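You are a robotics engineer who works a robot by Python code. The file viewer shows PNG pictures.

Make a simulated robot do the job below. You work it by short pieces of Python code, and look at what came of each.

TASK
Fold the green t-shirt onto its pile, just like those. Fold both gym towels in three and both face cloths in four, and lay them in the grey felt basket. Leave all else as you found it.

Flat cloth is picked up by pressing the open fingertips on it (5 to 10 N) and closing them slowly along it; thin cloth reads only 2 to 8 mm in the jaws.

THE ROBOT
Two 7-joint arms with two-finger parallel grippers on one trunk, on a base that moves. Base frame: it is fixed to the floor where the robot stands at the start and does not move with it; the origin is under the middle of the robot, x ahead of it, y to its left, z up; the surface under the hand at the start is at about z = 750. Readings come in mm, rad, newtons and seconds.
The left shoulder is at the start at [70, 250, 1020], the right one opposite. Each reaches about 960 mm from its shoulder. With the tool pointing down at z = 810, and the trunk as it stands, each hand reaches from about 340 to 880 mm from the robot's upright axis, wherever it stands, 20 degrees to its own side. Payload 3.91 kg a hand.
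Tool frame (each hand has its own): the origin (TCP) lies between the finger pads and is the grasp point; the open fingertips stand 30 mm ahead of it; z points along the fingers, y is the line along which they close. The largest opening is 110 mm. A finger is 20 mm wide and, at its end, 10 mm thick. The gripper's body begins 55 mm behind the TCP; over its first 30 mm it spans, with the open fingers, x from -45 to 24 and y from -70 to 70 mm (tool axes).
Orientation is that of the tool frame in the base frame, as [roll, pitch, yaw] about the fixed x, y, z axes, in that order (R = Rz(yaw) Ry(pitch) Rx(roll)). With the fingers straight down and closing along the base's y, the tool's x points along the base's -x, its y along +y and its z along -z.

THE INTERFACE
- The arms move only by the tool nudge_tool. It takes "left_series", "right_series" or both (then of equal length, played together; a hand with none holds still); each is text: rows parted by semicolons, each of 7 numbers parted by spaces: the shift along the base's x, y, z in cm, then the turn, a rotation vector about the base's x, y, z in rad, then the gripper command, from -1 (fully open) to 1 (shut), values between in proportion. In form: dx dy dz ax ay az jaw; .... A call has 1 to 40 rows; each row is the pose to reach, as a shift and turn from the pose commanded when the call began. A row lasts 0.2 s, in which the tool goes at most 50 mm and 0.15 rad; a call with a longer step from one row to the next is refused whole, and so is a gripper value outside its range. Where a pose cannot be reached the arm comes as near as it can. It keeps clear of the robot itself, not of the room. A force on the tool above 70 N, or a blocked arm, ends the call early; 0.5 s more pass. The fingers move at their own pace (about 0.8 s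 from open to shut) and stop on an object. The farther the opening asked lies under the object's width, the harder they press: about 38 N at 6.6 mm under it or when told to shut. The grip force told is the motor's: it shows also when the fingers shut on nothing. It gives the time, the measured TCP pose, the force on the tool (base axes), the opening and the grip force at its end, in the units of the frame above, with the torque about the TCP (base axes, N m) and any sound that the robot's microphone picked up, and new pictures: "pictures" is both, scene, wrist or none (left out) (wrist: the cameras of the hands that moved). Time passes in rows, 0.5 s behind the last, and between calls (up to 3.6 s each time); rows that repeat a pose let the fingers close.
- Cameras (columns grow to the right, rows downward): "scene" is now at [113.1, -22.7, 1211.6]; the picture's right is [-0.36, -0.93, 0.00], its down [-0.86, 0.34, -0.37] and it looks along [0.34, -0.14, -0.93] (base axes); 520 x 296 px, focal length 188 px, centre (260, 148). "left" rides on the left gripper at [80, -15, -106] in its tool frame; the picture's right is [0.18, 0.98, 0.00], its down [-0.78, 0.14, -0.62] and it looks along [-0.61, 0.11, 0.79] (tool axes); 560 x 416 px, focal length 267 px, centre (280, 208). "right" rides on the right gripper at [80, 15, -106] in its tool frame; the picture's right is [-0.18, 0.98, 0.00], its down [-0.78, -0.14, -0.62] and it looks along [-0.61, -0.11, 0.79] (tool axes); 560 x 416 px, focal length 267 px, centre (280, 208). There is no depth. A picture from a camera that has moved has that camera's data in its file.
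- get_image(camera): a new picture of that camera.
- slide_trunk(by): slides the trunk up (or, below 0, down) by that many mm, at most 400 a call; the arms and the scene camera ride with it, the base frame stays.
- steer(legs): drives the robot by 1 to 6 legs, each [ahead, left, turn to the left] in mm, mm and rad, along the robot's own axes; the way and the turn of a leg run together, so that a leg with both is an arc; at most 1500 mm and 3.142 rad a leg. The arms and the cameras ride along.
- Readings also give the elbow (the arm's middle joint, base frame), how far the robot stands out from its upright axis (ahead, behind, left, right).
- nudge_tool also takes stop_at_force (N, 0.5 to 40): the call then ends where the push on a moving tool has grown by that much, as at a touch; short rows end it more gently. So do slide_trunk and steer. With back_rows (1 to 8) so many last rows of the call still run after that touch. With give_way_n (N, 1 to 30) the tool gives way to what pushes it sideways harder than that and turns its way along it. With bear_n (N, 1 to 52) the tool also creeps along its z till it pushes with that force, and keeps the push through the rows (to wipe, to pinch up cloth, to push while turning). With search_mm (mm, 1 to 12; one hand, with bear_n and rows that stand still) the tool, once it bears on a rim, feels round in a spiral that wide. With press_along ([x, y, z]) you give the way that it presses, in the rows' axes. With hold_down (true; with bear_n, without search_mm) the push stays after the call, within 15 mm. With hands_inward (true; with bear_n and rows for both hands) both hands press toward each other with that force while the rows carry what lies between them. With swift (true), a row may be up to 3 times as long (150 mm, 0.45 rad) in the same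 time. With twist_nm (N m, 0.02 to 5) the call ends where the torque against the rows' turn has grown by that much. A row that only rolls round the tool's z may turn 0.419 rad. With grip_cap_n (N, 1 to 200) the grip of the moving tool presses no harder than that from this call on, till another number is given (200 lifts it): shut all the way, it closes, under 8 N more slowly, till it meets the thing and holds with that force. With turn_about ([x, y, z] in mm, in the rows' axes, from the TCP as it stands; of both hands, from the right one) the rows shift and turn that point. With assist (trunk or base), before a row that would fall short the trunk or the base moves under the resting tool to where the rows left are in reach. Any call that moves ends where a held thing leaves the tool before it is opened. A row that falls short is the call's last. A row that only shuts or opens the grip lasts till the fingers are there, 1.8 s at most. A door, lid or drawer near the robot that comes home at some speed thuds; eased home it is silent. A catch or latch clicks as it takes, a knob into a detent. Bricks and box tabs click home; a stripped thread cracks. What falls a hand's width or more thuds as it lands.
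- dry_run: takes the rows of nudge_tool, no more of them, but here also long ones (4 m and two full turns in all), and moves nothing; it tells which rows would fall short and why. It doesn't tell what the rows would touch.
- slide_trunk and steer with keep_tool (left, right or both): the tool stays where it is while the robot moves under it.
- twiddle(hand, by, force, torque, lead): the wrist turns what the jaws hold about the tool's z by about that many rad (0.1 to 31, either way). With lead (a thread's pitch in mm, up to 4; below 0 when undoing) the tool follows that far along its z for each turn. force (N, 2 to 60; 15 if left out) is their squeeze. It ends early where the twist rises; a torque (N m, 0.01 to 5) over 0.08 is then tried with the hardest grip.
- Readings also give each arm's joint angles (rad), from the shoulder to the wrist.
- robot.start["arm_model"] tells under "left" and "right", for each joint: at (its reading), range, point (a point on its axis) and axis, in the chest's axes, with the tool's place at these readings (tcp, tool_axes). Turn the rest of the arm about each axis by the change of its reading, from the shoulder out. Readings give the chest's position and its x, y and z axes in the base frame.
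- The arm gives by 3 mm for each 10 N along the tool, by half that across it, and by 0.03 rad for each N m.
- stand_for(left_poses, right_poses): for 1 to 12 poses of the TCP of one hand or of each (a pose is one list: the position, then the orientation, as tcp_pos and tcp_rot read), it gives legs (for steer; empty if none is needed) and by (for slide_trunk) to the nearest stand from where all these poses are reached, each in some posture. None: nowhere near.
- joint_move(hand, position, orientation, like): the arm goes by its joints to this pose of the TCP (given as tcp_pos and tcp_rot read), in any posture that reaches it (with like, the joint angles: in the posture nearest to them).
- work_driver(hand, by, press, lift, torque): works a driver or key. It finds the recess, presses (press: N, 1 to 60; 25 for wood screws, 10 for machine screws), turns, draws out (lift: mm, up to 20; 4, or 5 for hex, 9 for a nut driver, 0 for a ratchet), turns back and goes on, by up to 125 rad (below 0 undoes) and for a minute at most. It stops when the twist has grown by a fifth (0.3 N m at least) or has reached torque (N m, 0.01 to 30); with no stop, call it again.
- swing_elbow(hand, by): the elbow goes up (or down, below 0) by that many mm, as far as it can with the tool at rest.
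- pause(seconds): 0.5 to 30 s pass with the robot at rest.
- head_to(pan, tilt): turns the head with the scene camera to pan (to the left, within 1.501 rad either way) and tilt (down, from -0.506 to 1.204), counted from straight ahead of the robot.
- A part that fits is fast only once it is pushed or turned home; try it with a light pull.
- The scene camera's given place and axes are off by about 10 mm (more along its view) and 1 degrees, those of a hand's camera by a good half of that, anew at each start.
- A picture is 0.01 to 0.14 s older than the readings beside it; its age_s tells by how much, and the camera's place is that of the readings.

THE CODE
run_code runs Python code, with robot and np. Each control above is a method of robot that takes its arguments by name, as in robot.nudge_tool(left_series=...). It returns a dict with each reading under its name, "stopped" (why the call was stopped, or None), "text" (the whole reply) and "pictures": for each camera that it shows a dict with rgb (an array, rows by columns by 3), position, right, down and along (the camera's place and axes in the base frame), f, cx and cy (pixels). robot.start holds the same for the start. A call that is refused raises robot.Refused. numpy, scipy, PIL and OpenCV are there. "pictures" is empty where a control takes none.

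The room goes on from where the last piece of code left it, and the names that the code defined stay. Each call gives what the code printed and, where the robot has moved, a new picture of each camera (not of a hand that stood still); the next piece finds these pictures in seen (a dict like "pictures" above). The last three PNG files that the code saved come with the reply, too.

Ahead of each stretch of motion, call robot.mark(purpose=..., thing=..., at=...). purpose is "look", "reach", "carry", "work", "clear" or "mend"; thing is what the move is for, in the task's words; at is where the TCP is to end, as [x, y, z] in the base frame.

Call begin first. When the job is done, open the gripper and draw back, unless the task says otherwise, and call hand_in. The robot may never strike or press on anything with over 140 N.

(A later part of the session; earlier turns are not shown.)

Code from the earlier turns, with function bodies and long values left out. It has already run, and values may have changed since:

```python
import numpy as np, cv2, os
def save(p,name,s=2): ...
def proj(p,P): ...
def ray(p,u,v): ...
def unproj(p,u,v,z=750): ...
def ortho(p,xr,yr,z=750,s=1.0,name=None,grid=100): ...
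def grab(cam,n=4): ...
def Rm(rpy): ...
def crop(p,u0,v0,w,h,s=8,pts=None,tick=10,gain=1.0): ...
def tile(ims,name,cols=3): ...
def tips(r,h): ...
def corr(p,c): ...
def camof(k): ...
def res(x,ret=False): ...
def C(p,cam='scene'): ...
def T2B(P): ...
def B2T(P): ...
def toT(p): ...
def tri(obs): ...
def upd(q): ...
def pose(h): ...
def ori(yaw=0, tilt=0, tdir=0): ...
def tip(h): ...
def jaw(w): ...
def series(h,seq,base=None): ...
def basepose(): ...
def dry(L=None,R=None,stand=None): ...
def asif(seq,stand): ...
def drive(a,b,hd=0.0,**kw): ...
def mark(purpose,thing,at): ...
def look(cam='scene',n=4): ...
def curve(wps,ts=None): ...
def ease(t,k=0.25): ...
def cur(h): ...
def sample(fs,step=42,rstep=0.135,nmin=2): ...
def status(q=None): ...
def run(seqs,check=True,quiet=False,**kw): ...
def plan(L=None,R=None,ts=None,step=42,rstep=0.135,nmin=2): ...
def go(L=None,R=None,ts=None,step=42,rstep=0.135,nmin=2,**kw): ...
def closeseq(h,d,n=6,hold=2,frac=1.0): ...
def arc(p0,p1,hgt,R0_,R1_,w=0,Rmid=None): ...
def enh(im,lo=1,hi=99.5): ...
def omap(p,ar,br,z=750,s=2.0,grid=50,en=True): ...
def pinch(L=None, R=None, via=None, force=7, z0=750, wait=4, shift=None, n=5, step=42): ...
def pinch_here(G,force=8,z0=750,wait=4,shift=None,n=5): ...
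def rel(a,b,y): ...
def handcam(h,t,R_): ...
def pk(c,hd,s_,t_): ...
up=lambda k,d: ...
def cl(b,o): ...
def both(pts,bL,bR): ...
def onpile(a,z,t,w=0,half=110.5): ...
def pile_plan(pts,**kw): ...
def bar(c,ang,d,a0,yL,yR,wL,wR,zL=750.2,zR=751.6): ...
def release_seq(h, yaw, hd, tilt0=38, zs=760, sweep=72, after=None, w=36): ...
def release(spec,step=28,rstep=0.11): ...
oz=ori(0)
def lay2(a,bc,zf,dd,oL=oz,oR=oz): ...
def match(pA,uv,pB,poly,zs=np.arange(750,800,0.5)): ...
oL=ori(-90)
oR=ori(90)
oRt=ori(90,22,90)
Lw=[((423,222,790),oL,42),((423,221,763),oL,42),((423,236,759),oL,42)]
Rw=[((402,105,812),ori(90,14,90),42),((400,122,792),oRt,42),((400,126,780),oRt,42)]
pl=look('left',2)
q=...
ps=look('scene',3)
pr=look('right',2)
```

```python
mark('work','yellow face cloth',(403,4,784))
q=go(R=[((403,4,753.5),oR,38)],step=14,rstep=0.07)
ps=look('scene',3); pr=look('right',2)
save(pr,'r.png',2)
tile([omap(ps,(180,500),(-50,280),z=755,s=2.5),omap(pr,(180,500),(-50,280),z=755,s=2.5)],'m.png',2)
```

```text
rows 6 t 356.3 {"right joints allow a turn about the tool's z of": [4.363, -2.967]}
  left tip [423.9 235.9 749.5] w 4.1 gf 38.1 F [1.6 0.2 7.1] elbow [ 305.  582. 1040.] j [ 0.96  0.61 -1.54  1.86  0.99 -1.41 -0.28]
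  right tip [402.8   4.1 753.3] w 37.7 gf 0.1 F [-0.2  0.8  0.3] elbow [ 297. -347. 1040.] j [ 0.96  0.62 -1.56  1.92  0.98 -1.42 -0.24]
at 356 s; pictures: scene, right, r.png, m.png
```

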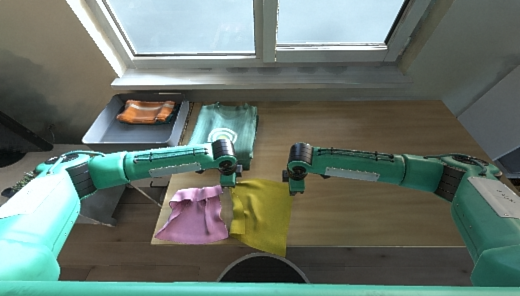

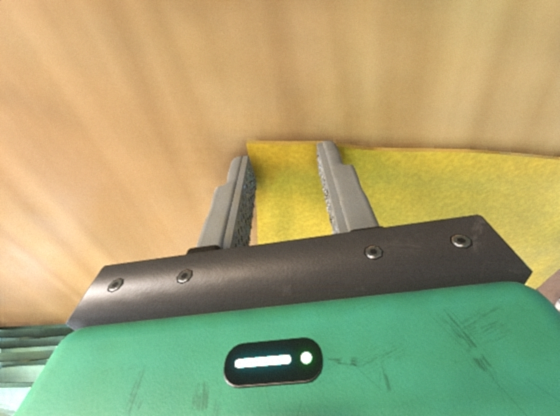

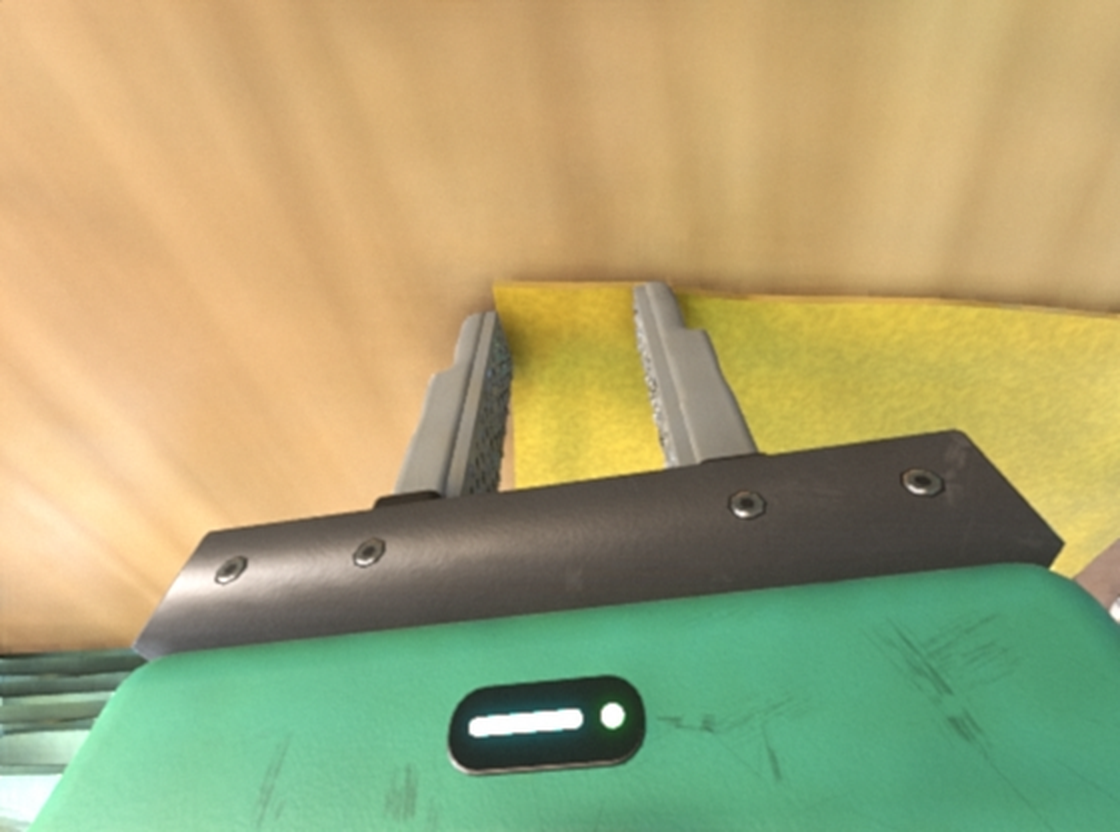

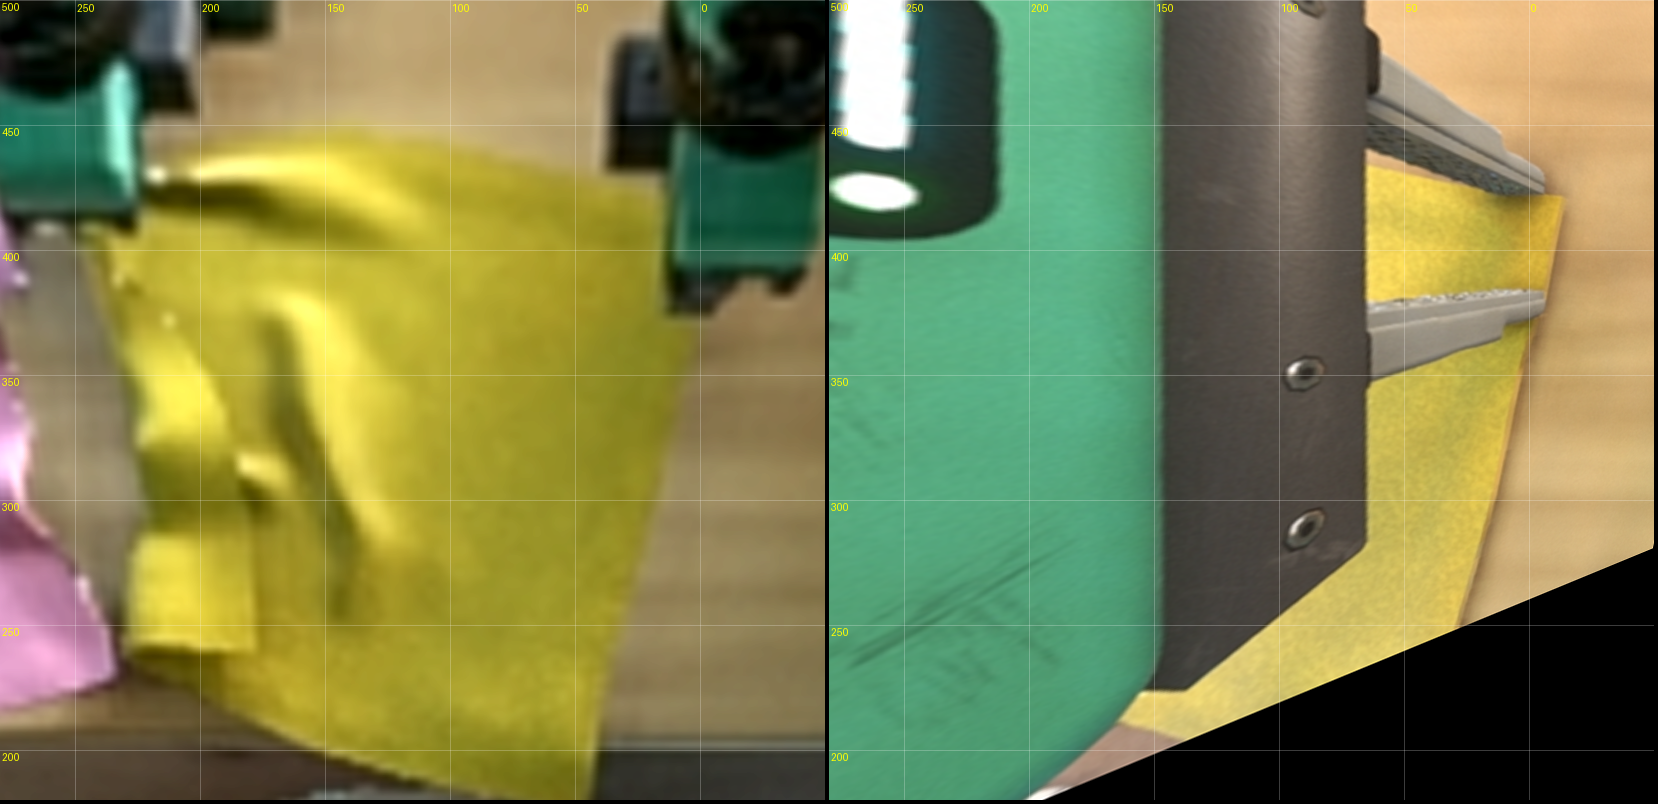

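```python
oR2=ori(79)
mark('reach','yellow face cloth',(397,5.5,780))
run({'right':[((402,4.5,759),ori(86),40),((398,5.5,762),ori(81),42)]},quiet=True)
q=pinch_here({'right':(397.3,5.5,oR2,42)},force=8,z0=750,wait=3)
ps=look('scene',3); pr=look('right',2)
save(pr,'r.png',2)
tile([omap(ps,(150,500),(-50,280),z=755,s=2.5)],'m.png',1)
```

```text
rows 12 t 365.0 {'left_mean force': [0.6, 0.58, 8.82], 'right_mean force': [-0.05, -0.54, 8.3], "right joints allow a turn about the tool's z of": [4.189, -3.142]}
  left tip [423.4 235.9 749.5] w 4.1 gf 38.1 F [0.9 0.3 8.4] elbow [ 305.  582. 1040.] j [ 0.96  0.61 -1.54  1.86  0.99 -1.41 -0.28]
  right tip [397.8   6.1 751.1] w 5.4 gf 10.0 F [ 0.6 -1.   9.1] elbow [ 291. -345. 1030.] j [ 0.92  0.61 -1.52  1.92  0.95 -1.45 -0.05]
at 365 s; pictures: scene, right, r.png, m.png
```

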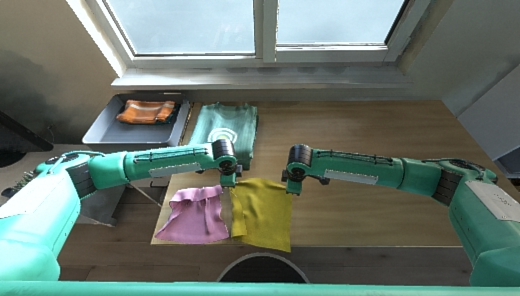

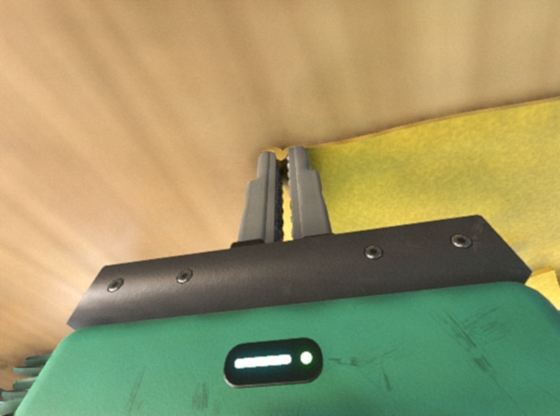

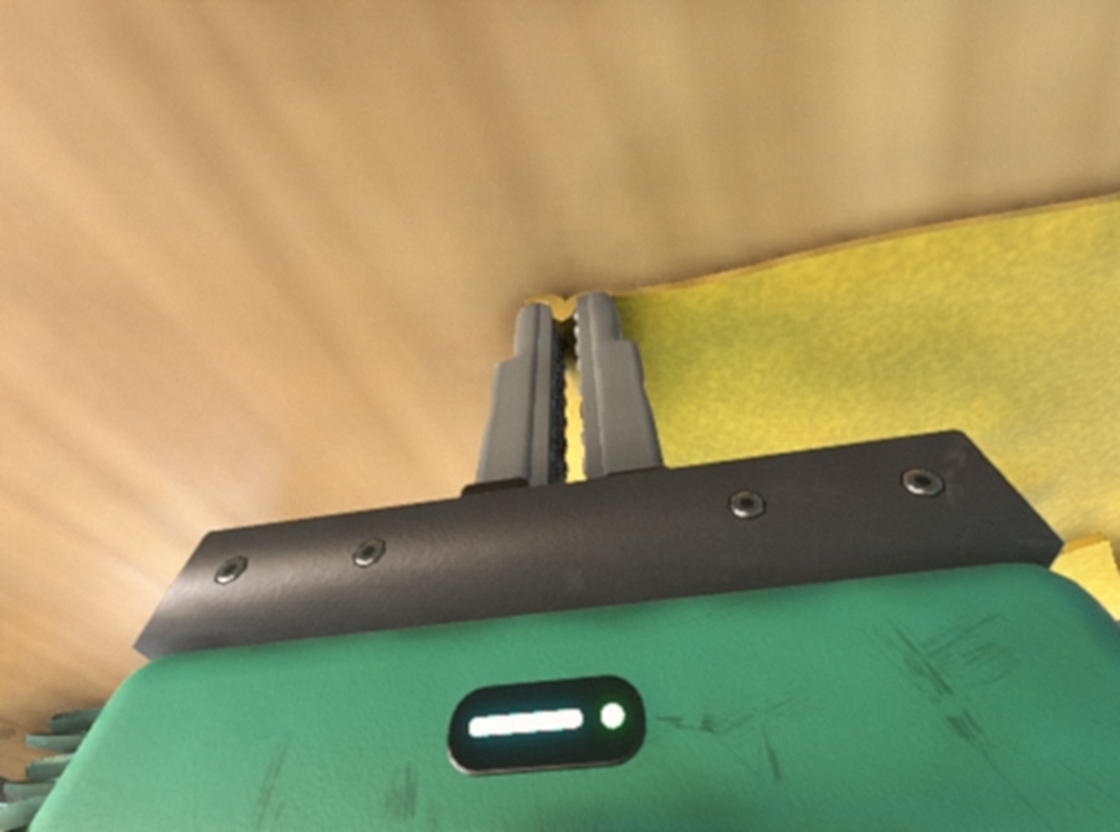

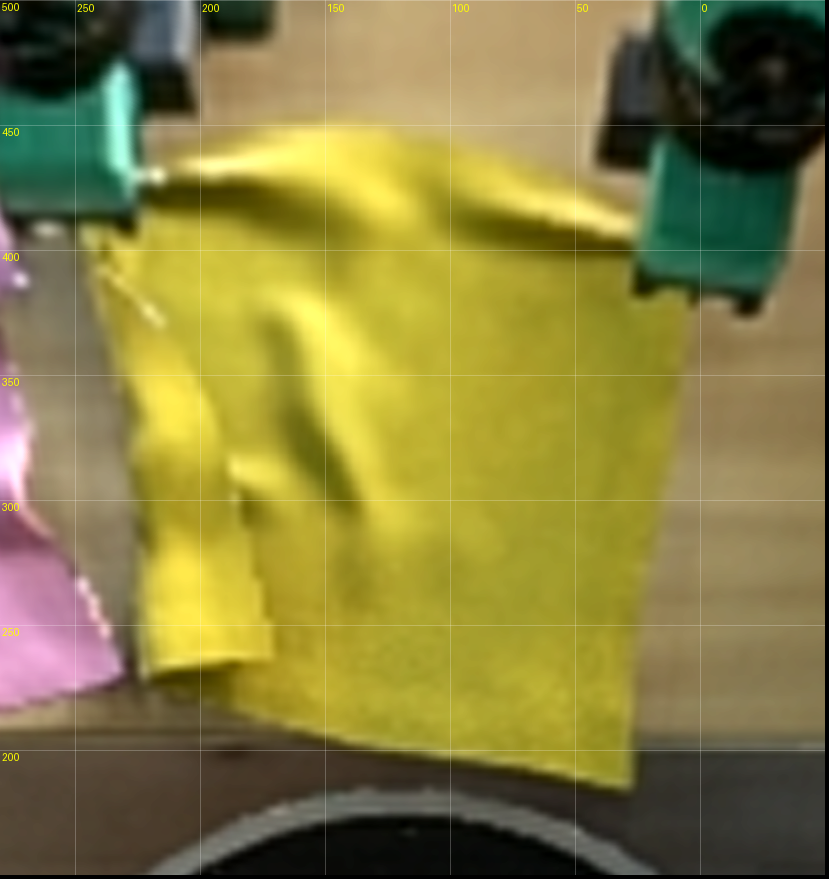

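```python
Lw=[((415,232,790),oL,0),((375,185,910),oL,0),((325,90,1005),oL,0)]
Rw=[((397,0,790),ori(82),0),((368,-51,910),ori(87),0),((325,-149,1005),oR,0)]
mark('work','yellow face cloth',(325,90,1035))
q=go(L=Lw,R=Rw,ts=[0,0.13,0.55,1],step=36)
ps=look('scene',3); pr=look('right',2); pl=look('left',2)
save(ps,'s.png',3)
```

```text
rows 13 t 368.1 {"left joints allow a turn about the tool's z of": [3.316, -2.618], "right joints allow a turn about the tool's z of": [3.316, -2.618]}
  left tip [ 324.3   88.9 1002.1] w 3.7 gf 37.8 F [ 0.3 -3.6 -0.5] elbow [ 416.  445. 1178.] j [ 1.42  0.24 -1.47  2.14  1.48 -1.7   0.32]
  right tip [ 324.8 -149.9 1002.1] w 4.8 gf 8.3 F [-0.5  4.  -0.2] elbow [ 186. -491. 1184.] j [ 1.23  1.17 -1.24  2.45  1.5  -1.68 -0.32]
at 369 s; pictures: scene, right, left, s.png
```

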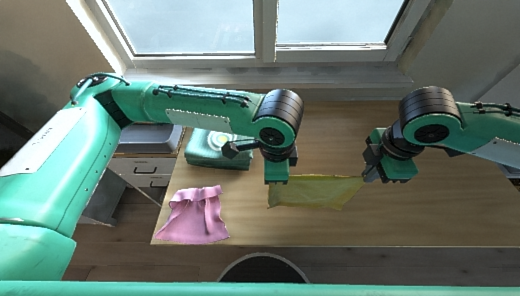

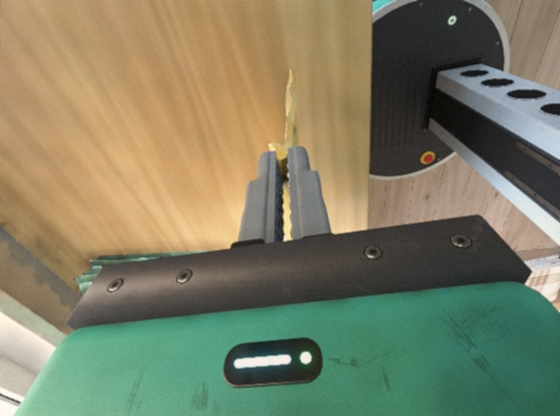

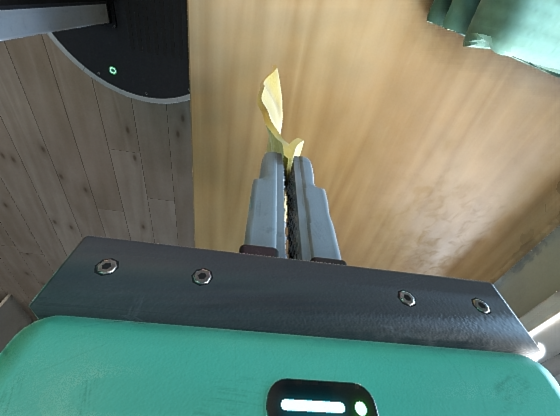

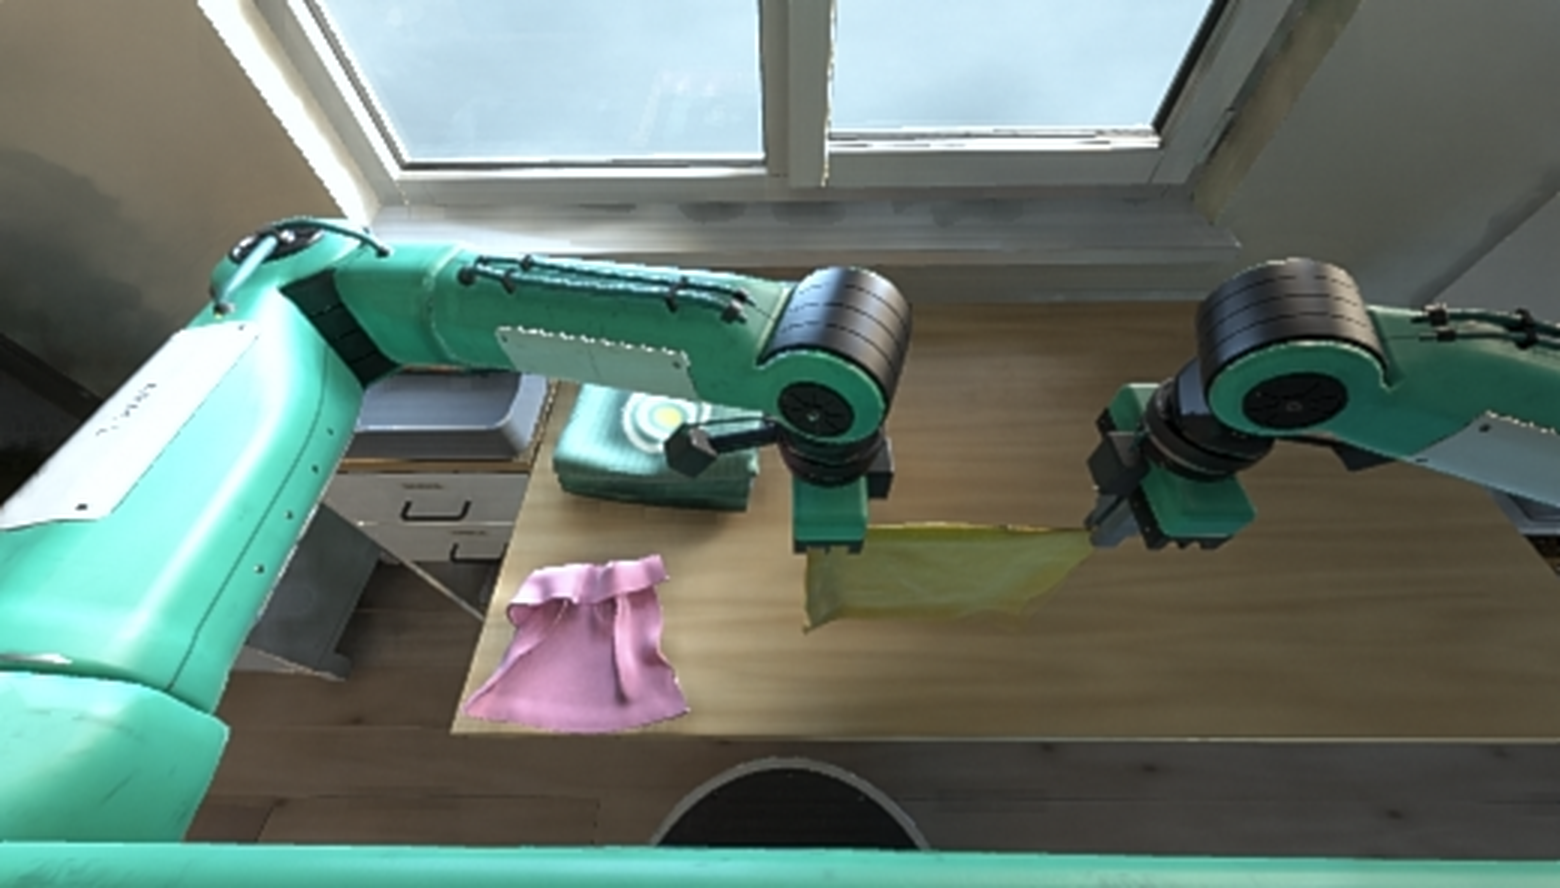

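```python
def two(path,bL,bR,RL,RR,w=0): return [((a,bL,z),RL,w) for a,z in path],[((a,bR,z),RR,w) for a,z in path]
Lw,Rw=two([(352,965),(450,890),(545,828)],77,-157,oL,oR)
Lw[0]=((352,83,965),oL,0); Rw[0]=((352,-152,965),oR,0)
mark('work','yellow face cloth',(545,77,858))
q=go(L=Lw,R=Rw,step=28,grip_cap_n=200)
ps=look('scene',3); pr=look('right',2); pl=look('left',2)
tile([omap(p,(300,600),(-220,140),z=753,s=1.7) for p in (ps,pl,pr)],'m.png',3)
```

```text
rows 14 t 373.2 {"left joints allow a turn about the tool's z of": [2.618, -3.84], "right joints allow a turn about the tool's z of": [4.189, -2.269]}
  left tip [545.1  78.2 826.9] w 3.7 gf 38.1 F [ 0.1 -0.1  0.2] elbow [ 404.  418. 1112.] j [ 1.26  0.17 -1.62  1.38  1.28 -1.42 -0.33]
  right tip [ 544.6 -157.5  827.2] w 4.8 gf 7.8 F [-0.4  0.6  0. ] elbow [ 277. -410. 1105.] j [ 1.09  0.82 -1.37  1.66  1.22 -1.44 -0.74]
at 373 s; pictures: scene, right, left, m.png
```

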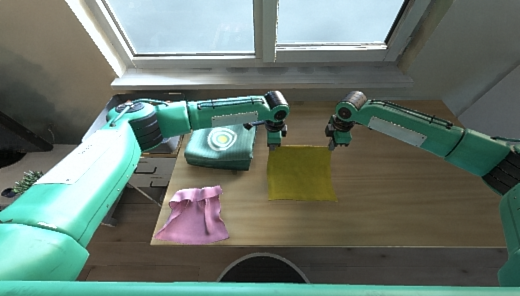

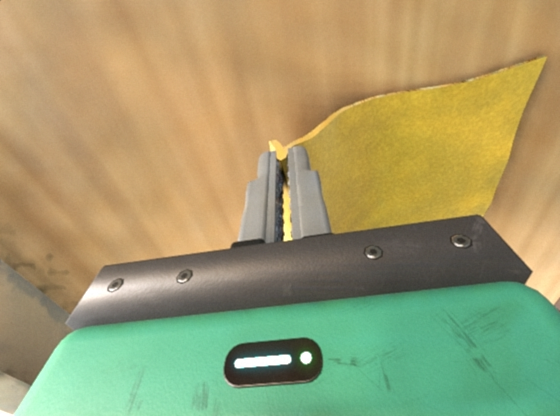

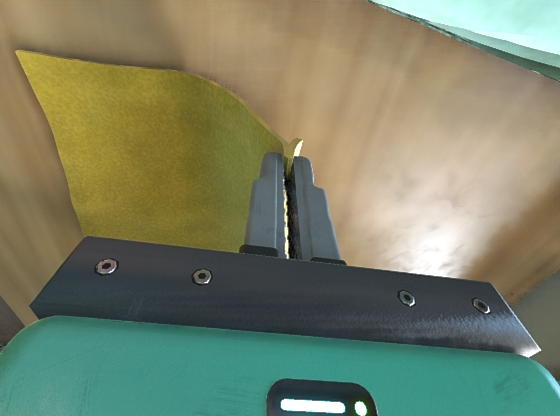

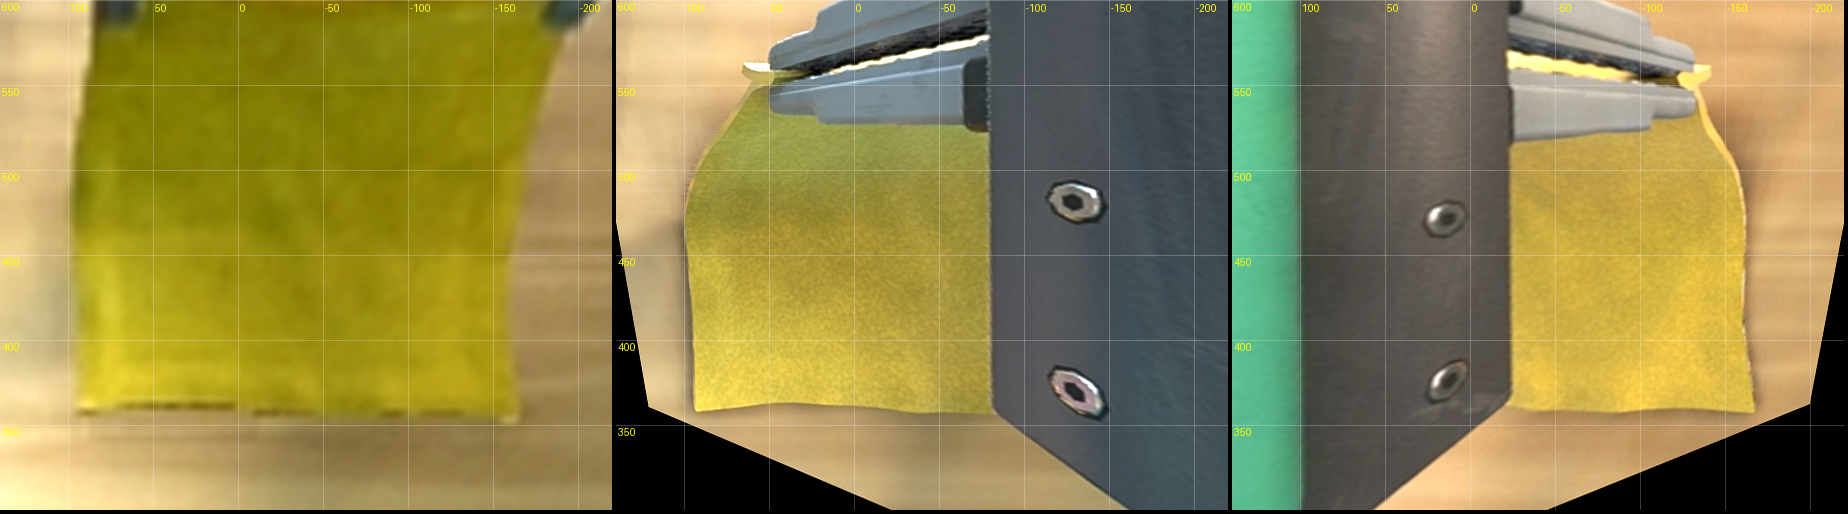

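```python
def oT(h,tl,hd): return ori(-90 if h=='left' else 90,tl,hd)
Lw=[((485,80,826),oT('left',14,0),0),((440,81,806),oT('left',28,0),0),((407,82,771),oT('left',38,0),0)]
Rw=[((485,-155,826),oT('right',14,0),0),((440,-154,806),oT('right',28,0),0),((406,-154,771),oT('right',38,0),0)]
print(dry(Lw+[((336,82,760),oL,36)],Rw+[((336,-154,760),oR,36)])['text'])
mark('work','yellow face cloth',(389,82,795))
q=go(L=Lw,R=Rw,step=24,rstep=0.09)
ps=look('scene',3); pr=look('right',2); pl=look('left',2)
tile([omap(p,(300,600),(-220,140),z=753,s=1.7) for p in (ps,pl,pr)],'m.png',3)
```

```text
every row is in reach
rows 12 t 376.4 {"left joints allow a turn about the tool's z of": [4.014, -3.84], "right joints allow a turn about the tool's z of": [4.712, -3.491]}
  left tip [406.4  82.3 771.3] w 3.7 gf 38.4 F [ 1.  -1.9 -0.3] elbow [ 379.  421. 1052.] j [ 1.11  0.18 -1.99  1.93  0.34 -1.58  0.44]
  right tip [ 405.9 -153.2  771.1] w 4.8 gf 8.0 F [-0.5  0.8 -0.5] elbow [ 143. -476. 1076.] j [ 0.65  1.1  -1.51  2.22  0.05 -1.12 -0.05]
at 376 s; pictures: scene, right, left, m.png
```

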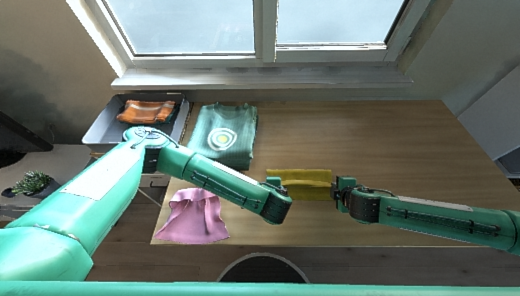

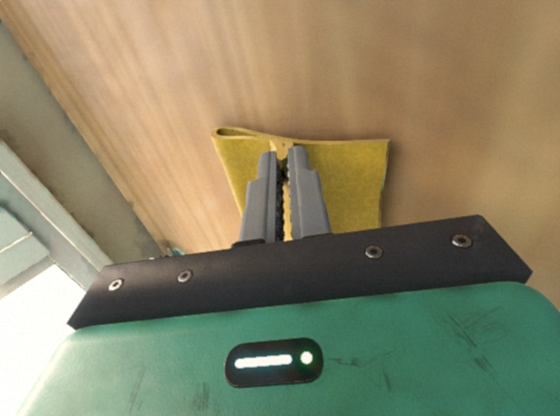

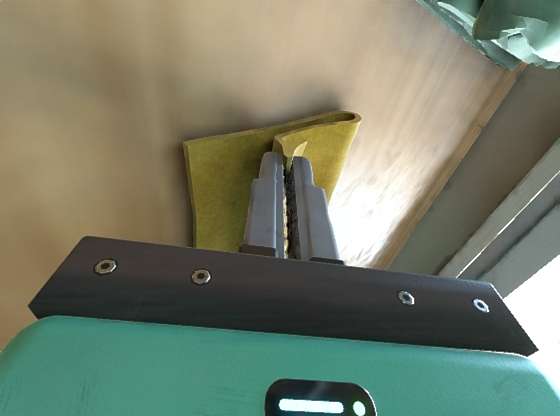

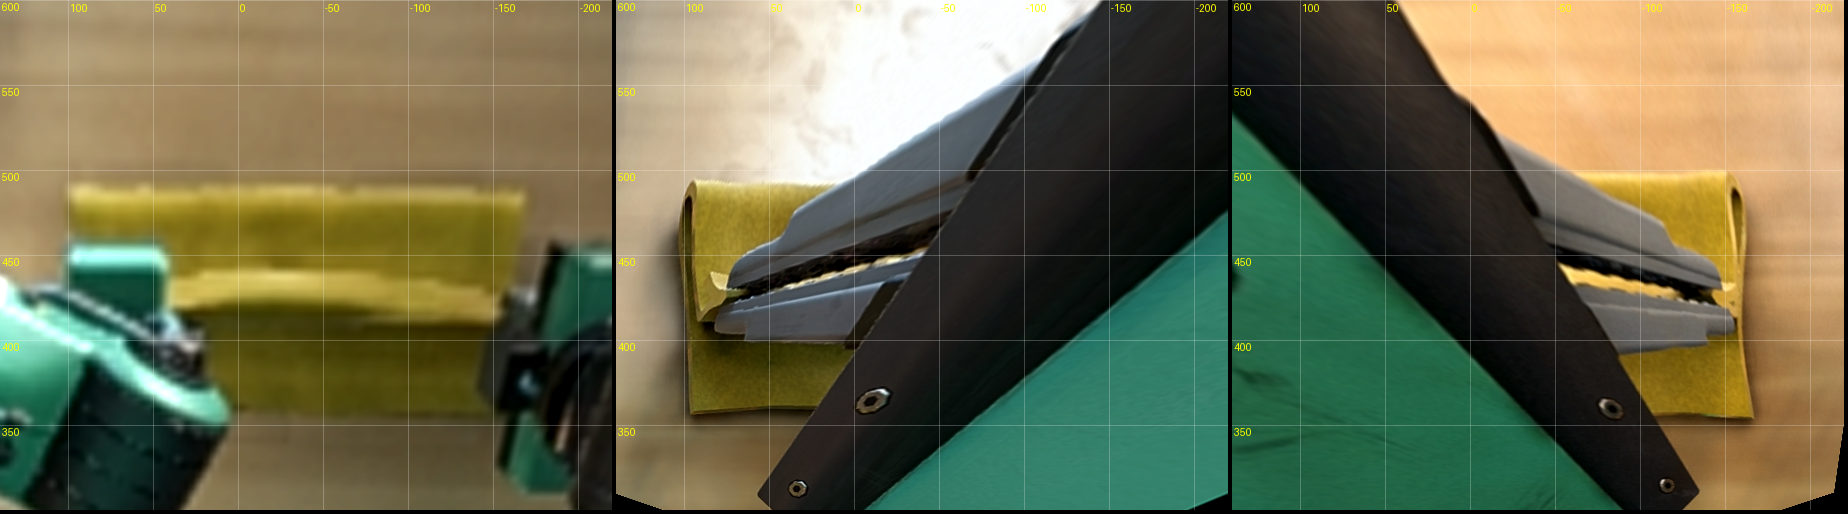

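```python
mark('clear','yellow face cloth',(335,82,860))
q=release({'left':dict(yaw=-90,hd=180,zs=760,sweep=70,after=[((330,86,785),oL,38),((345,110,835),oL,42)]),
           'right':dict(yaw=90,hd=180,zs=760,sweep=70,after=[((330,-150,785),oR,38),((345,-126,835),ori(80),42)])})
ps=look('scene',3); pr=look('right',2); pl=look('left',2)
tile([omap(p,(300,600),(-220,140),z=756,s=1.7) for p in (ps,pl,pr)],'m.png',3)
```

```text
rows 16 t 380.1 {"left joints allow a turn about the tool's z of": [3.316, -3.142], "right joints allow a turn about the tool's z of": [3.316, -2.967]}
  left tip [345.3 109.5 835.6] w 42.5 gf 0.0 F [ 0.2 -0.3 -0.2] elbow [ 384.  478. 1088.] j [ 1.18  0.33 -1.7   2.02  1.13 -1.51  0.17]
  right tip [ 345.4 -126.2  835.3] w 42.8 gf 0.1 F [-0.3  0.3 -0.1] elbow [ 201. -464. 1105.] j [ 0.93  1.03 -1.42  2.26  1.06 -1.47 -0.17]
at 380 s; pictures: scene, right, left, m.png
```

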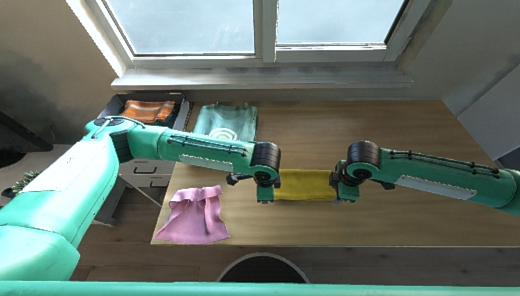

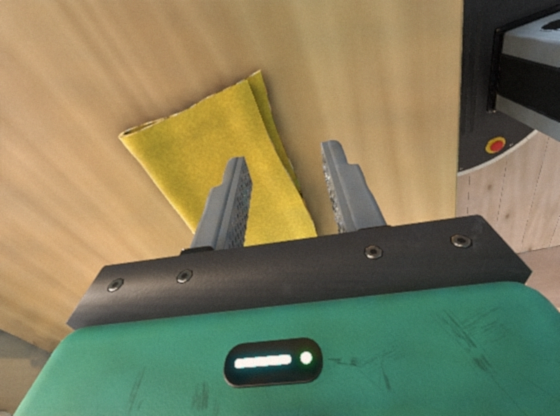

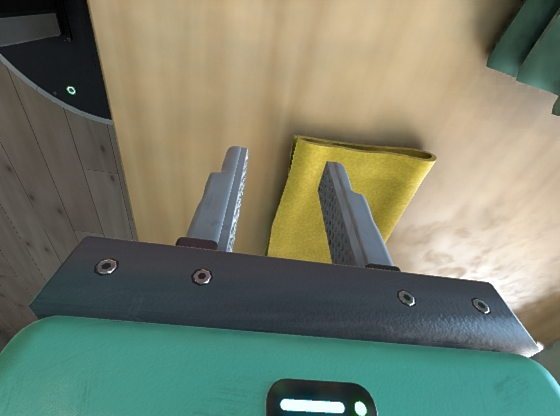

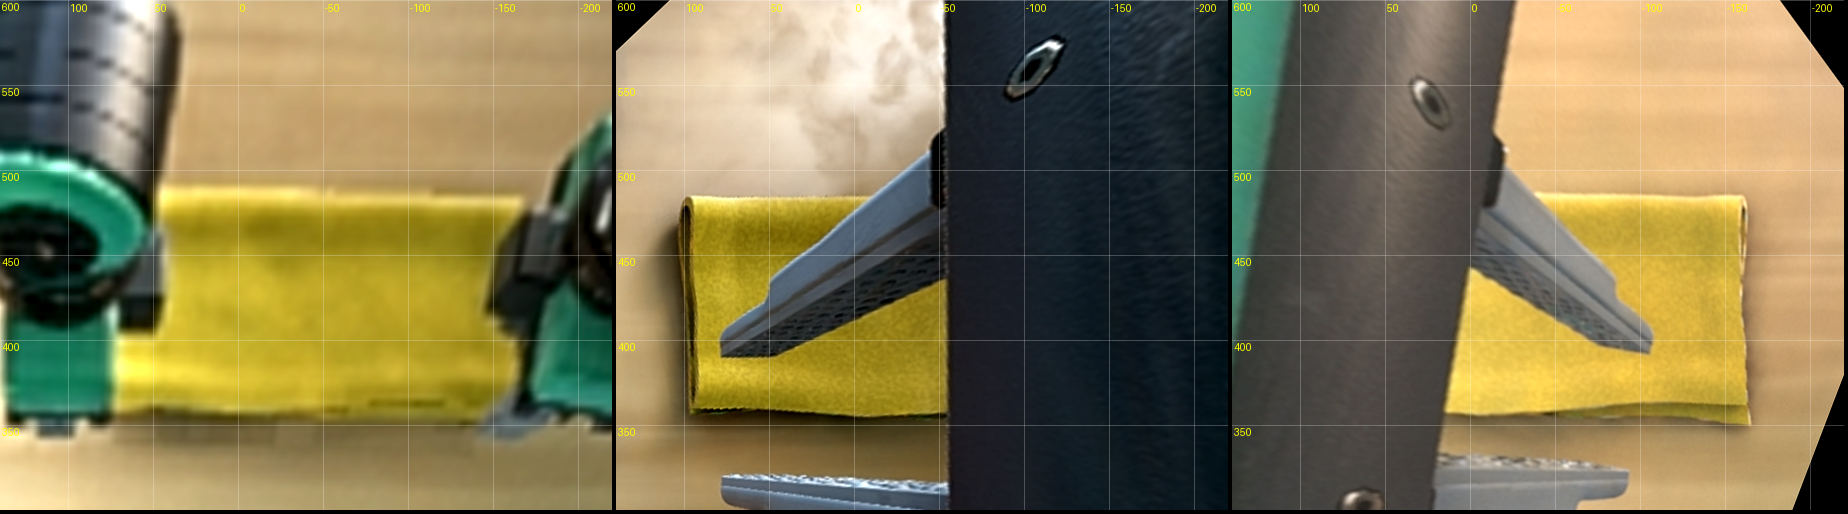

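```python
oT38=ori(0,38,-90)
Lp=[((330,330,880),oL,42)]
f=arc((420,-113,751),(420,48,776),60,oz,oT38)
rows=[f(s) for s in np.linspace(0,1,8)]+[((420,80,768),ori(0,10,-90),36),((420,118,766),oz,36)]
print(dry(Lp*len(rows),rows)['text'])
Lp=[((330,400,900),oL,42)]
print(dry(Lp*len(rows),rows)['text'])
tile([omap(pr,(330,510),(-200,-20),z=756,s=4),omap(pl,(330,510),(-40,140),z=756,s=4)],'m.png',2)
```

```text
every row is in reach
every row is in reach
at 380 s; pictures: scene, m.png
```

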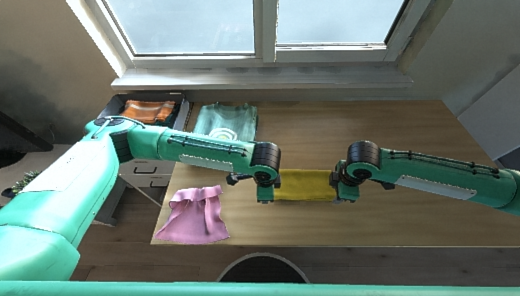

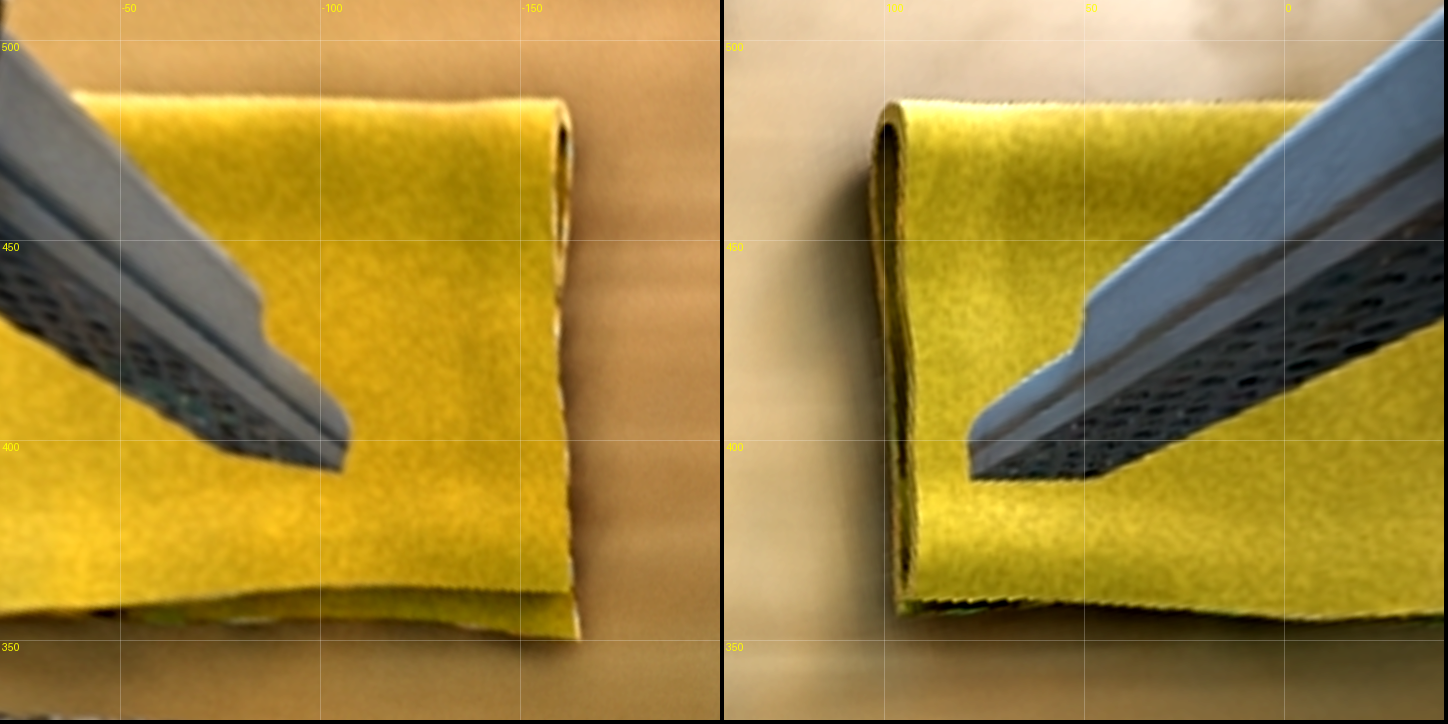

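```python
mark('reach','yellow face cloth',(418,-131,782))
q=go(L=[((335,270,880),oL,42),((320,420,885),oL,42)],R=[((400,-130,815),ori(25),44),((418,-131,770),oz,44)],step=42,quiet=True)
if not q['stopped']:
    q=pinch_here({'right':(418,-131,oz,44)},force=8,z0=753,wait=3,shift={'right':(0,0.9,0)})
ps=look('scene',3); pr=look('right',2); pl=look('left',2)
save(pr,'r.png',2); save(pl,'l.png',2)
```

```text
rows 12 t 386.4 {'left_mean force': [0.28, 0.01, -0.06], 'right_mean force': [0.84, -2.45, 8.07], "right joints allow a turn about the tool's z of": [3.142, -4.189]}
  left tip [319.6 420.1 884.2] w 42.5 gf 0.0 F [ 0.3 -0.2 -0.1] elbow [ 161.  746. 1191.] j [ 1.28  1.27 -1.7   2.39  1.2  -1.35 -0.4 ]
  right tip [ 418.8 -113.7  754.4] w 8.5 gf 36.7 F [ 0.  -2.7  7.7] elbow [ 215. -420. 1037.] j [ 0.76  0.86 -1.28  1.94  0.96 -1.43  1.05]
at 386 s; pictures: scene, right, left, r.png, l.png
```

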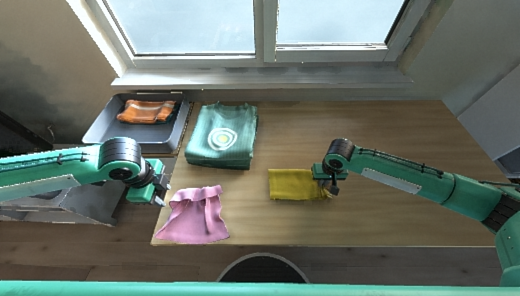

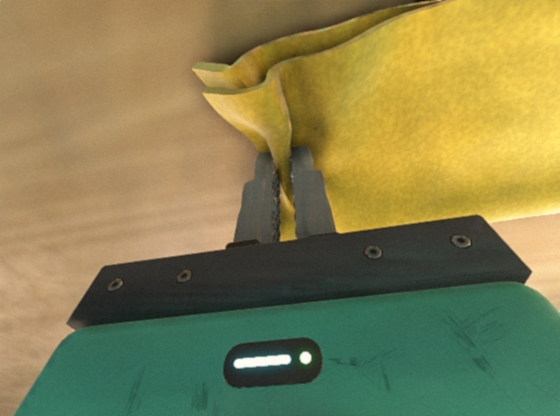

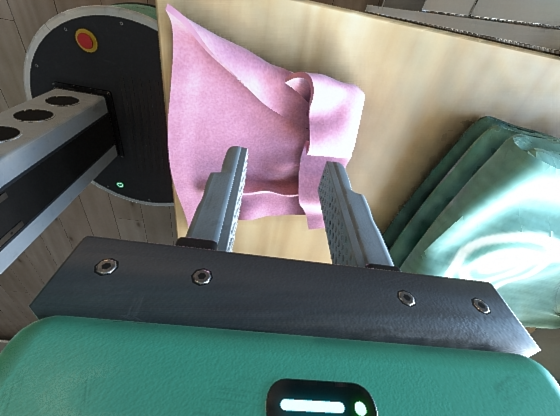

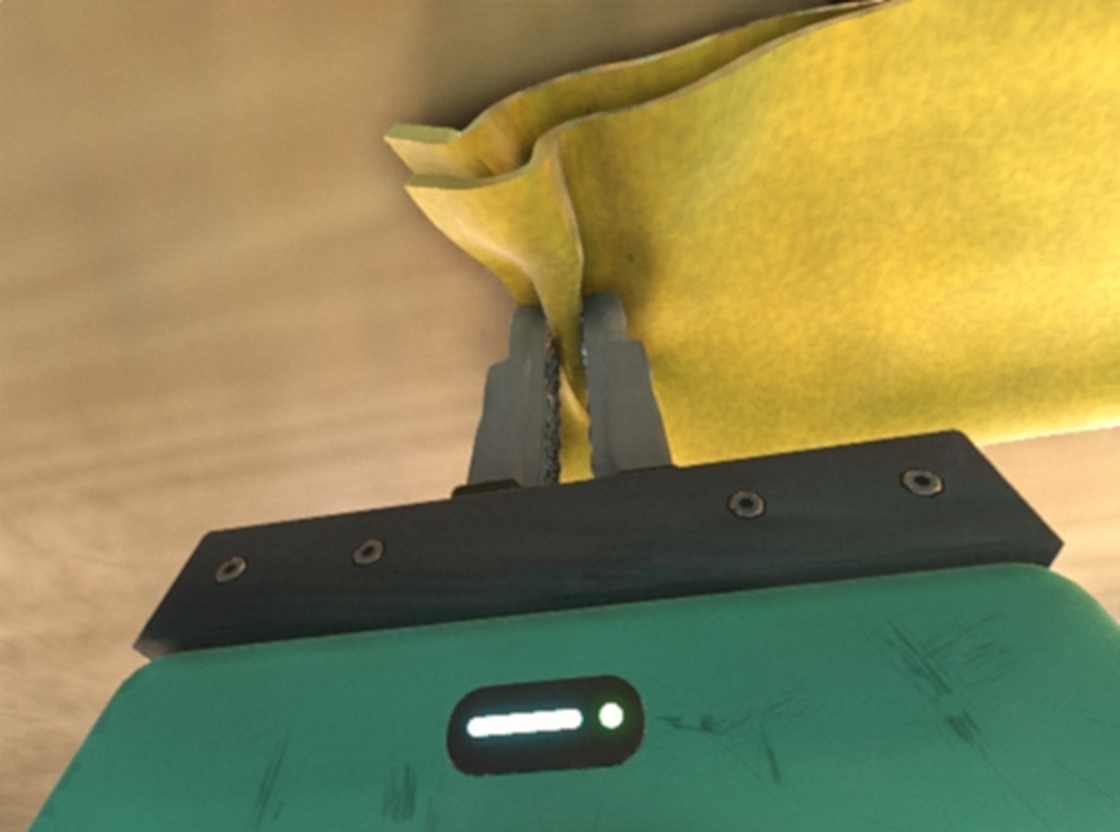

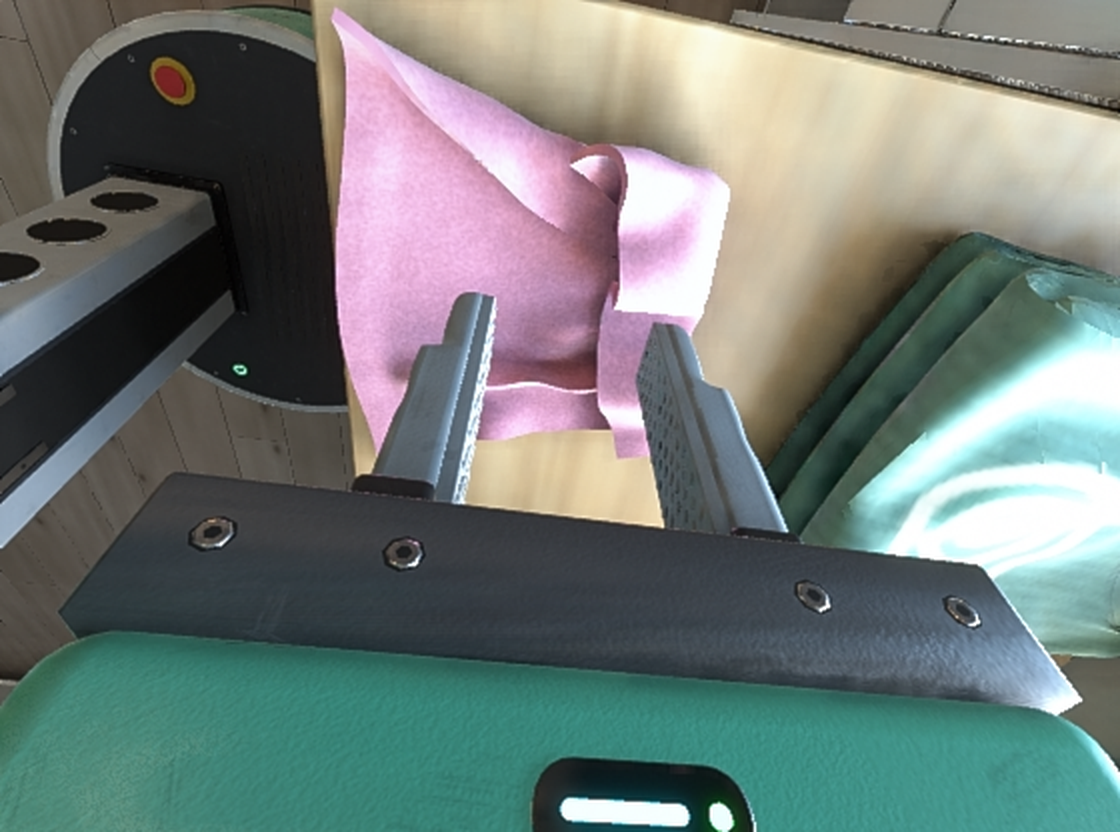

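```python
plPink=pl; psPink=ps
mark('work','yellow face cloth',(419,65,800))
f=arc(tip('right'),(419,46,778),62,pose('right')[1],oT38)
q=run(sample({'right':f},step=24,rstep=0.09))
ps=look('scene',3); pr=look('right',2)
save(pr,'r.png',2)
tile([omap(p,(300,560),(-120,180),z=756,s=2.5) for p in (ps,pr)],'m.png',2)
```

```text
rows 14 t 390.1 {"right joints allow a turn about the tool's z of": [1.396, -4.538]}
  left tip [319.6 420.9 884.1] w 42.5 gf 0.1 F [ 0.2 -0.2 -0.2] elbow [ 161.  746. 1192.] j [ 1.28  1.27 -1.7   2.39  1.2  -1.35 -0.4 ]
  right tip [418.6  46.9 774.1] w 7.8 gf 34.1 F [-0.6  1.1  1. ] elbow [ 399. -160. 1098.] j [ 1.24  0.12 -1.94  1.56  1.23 -1.83  1.57]
at 390 s; pictures: scene, right, r.png, m.png
```

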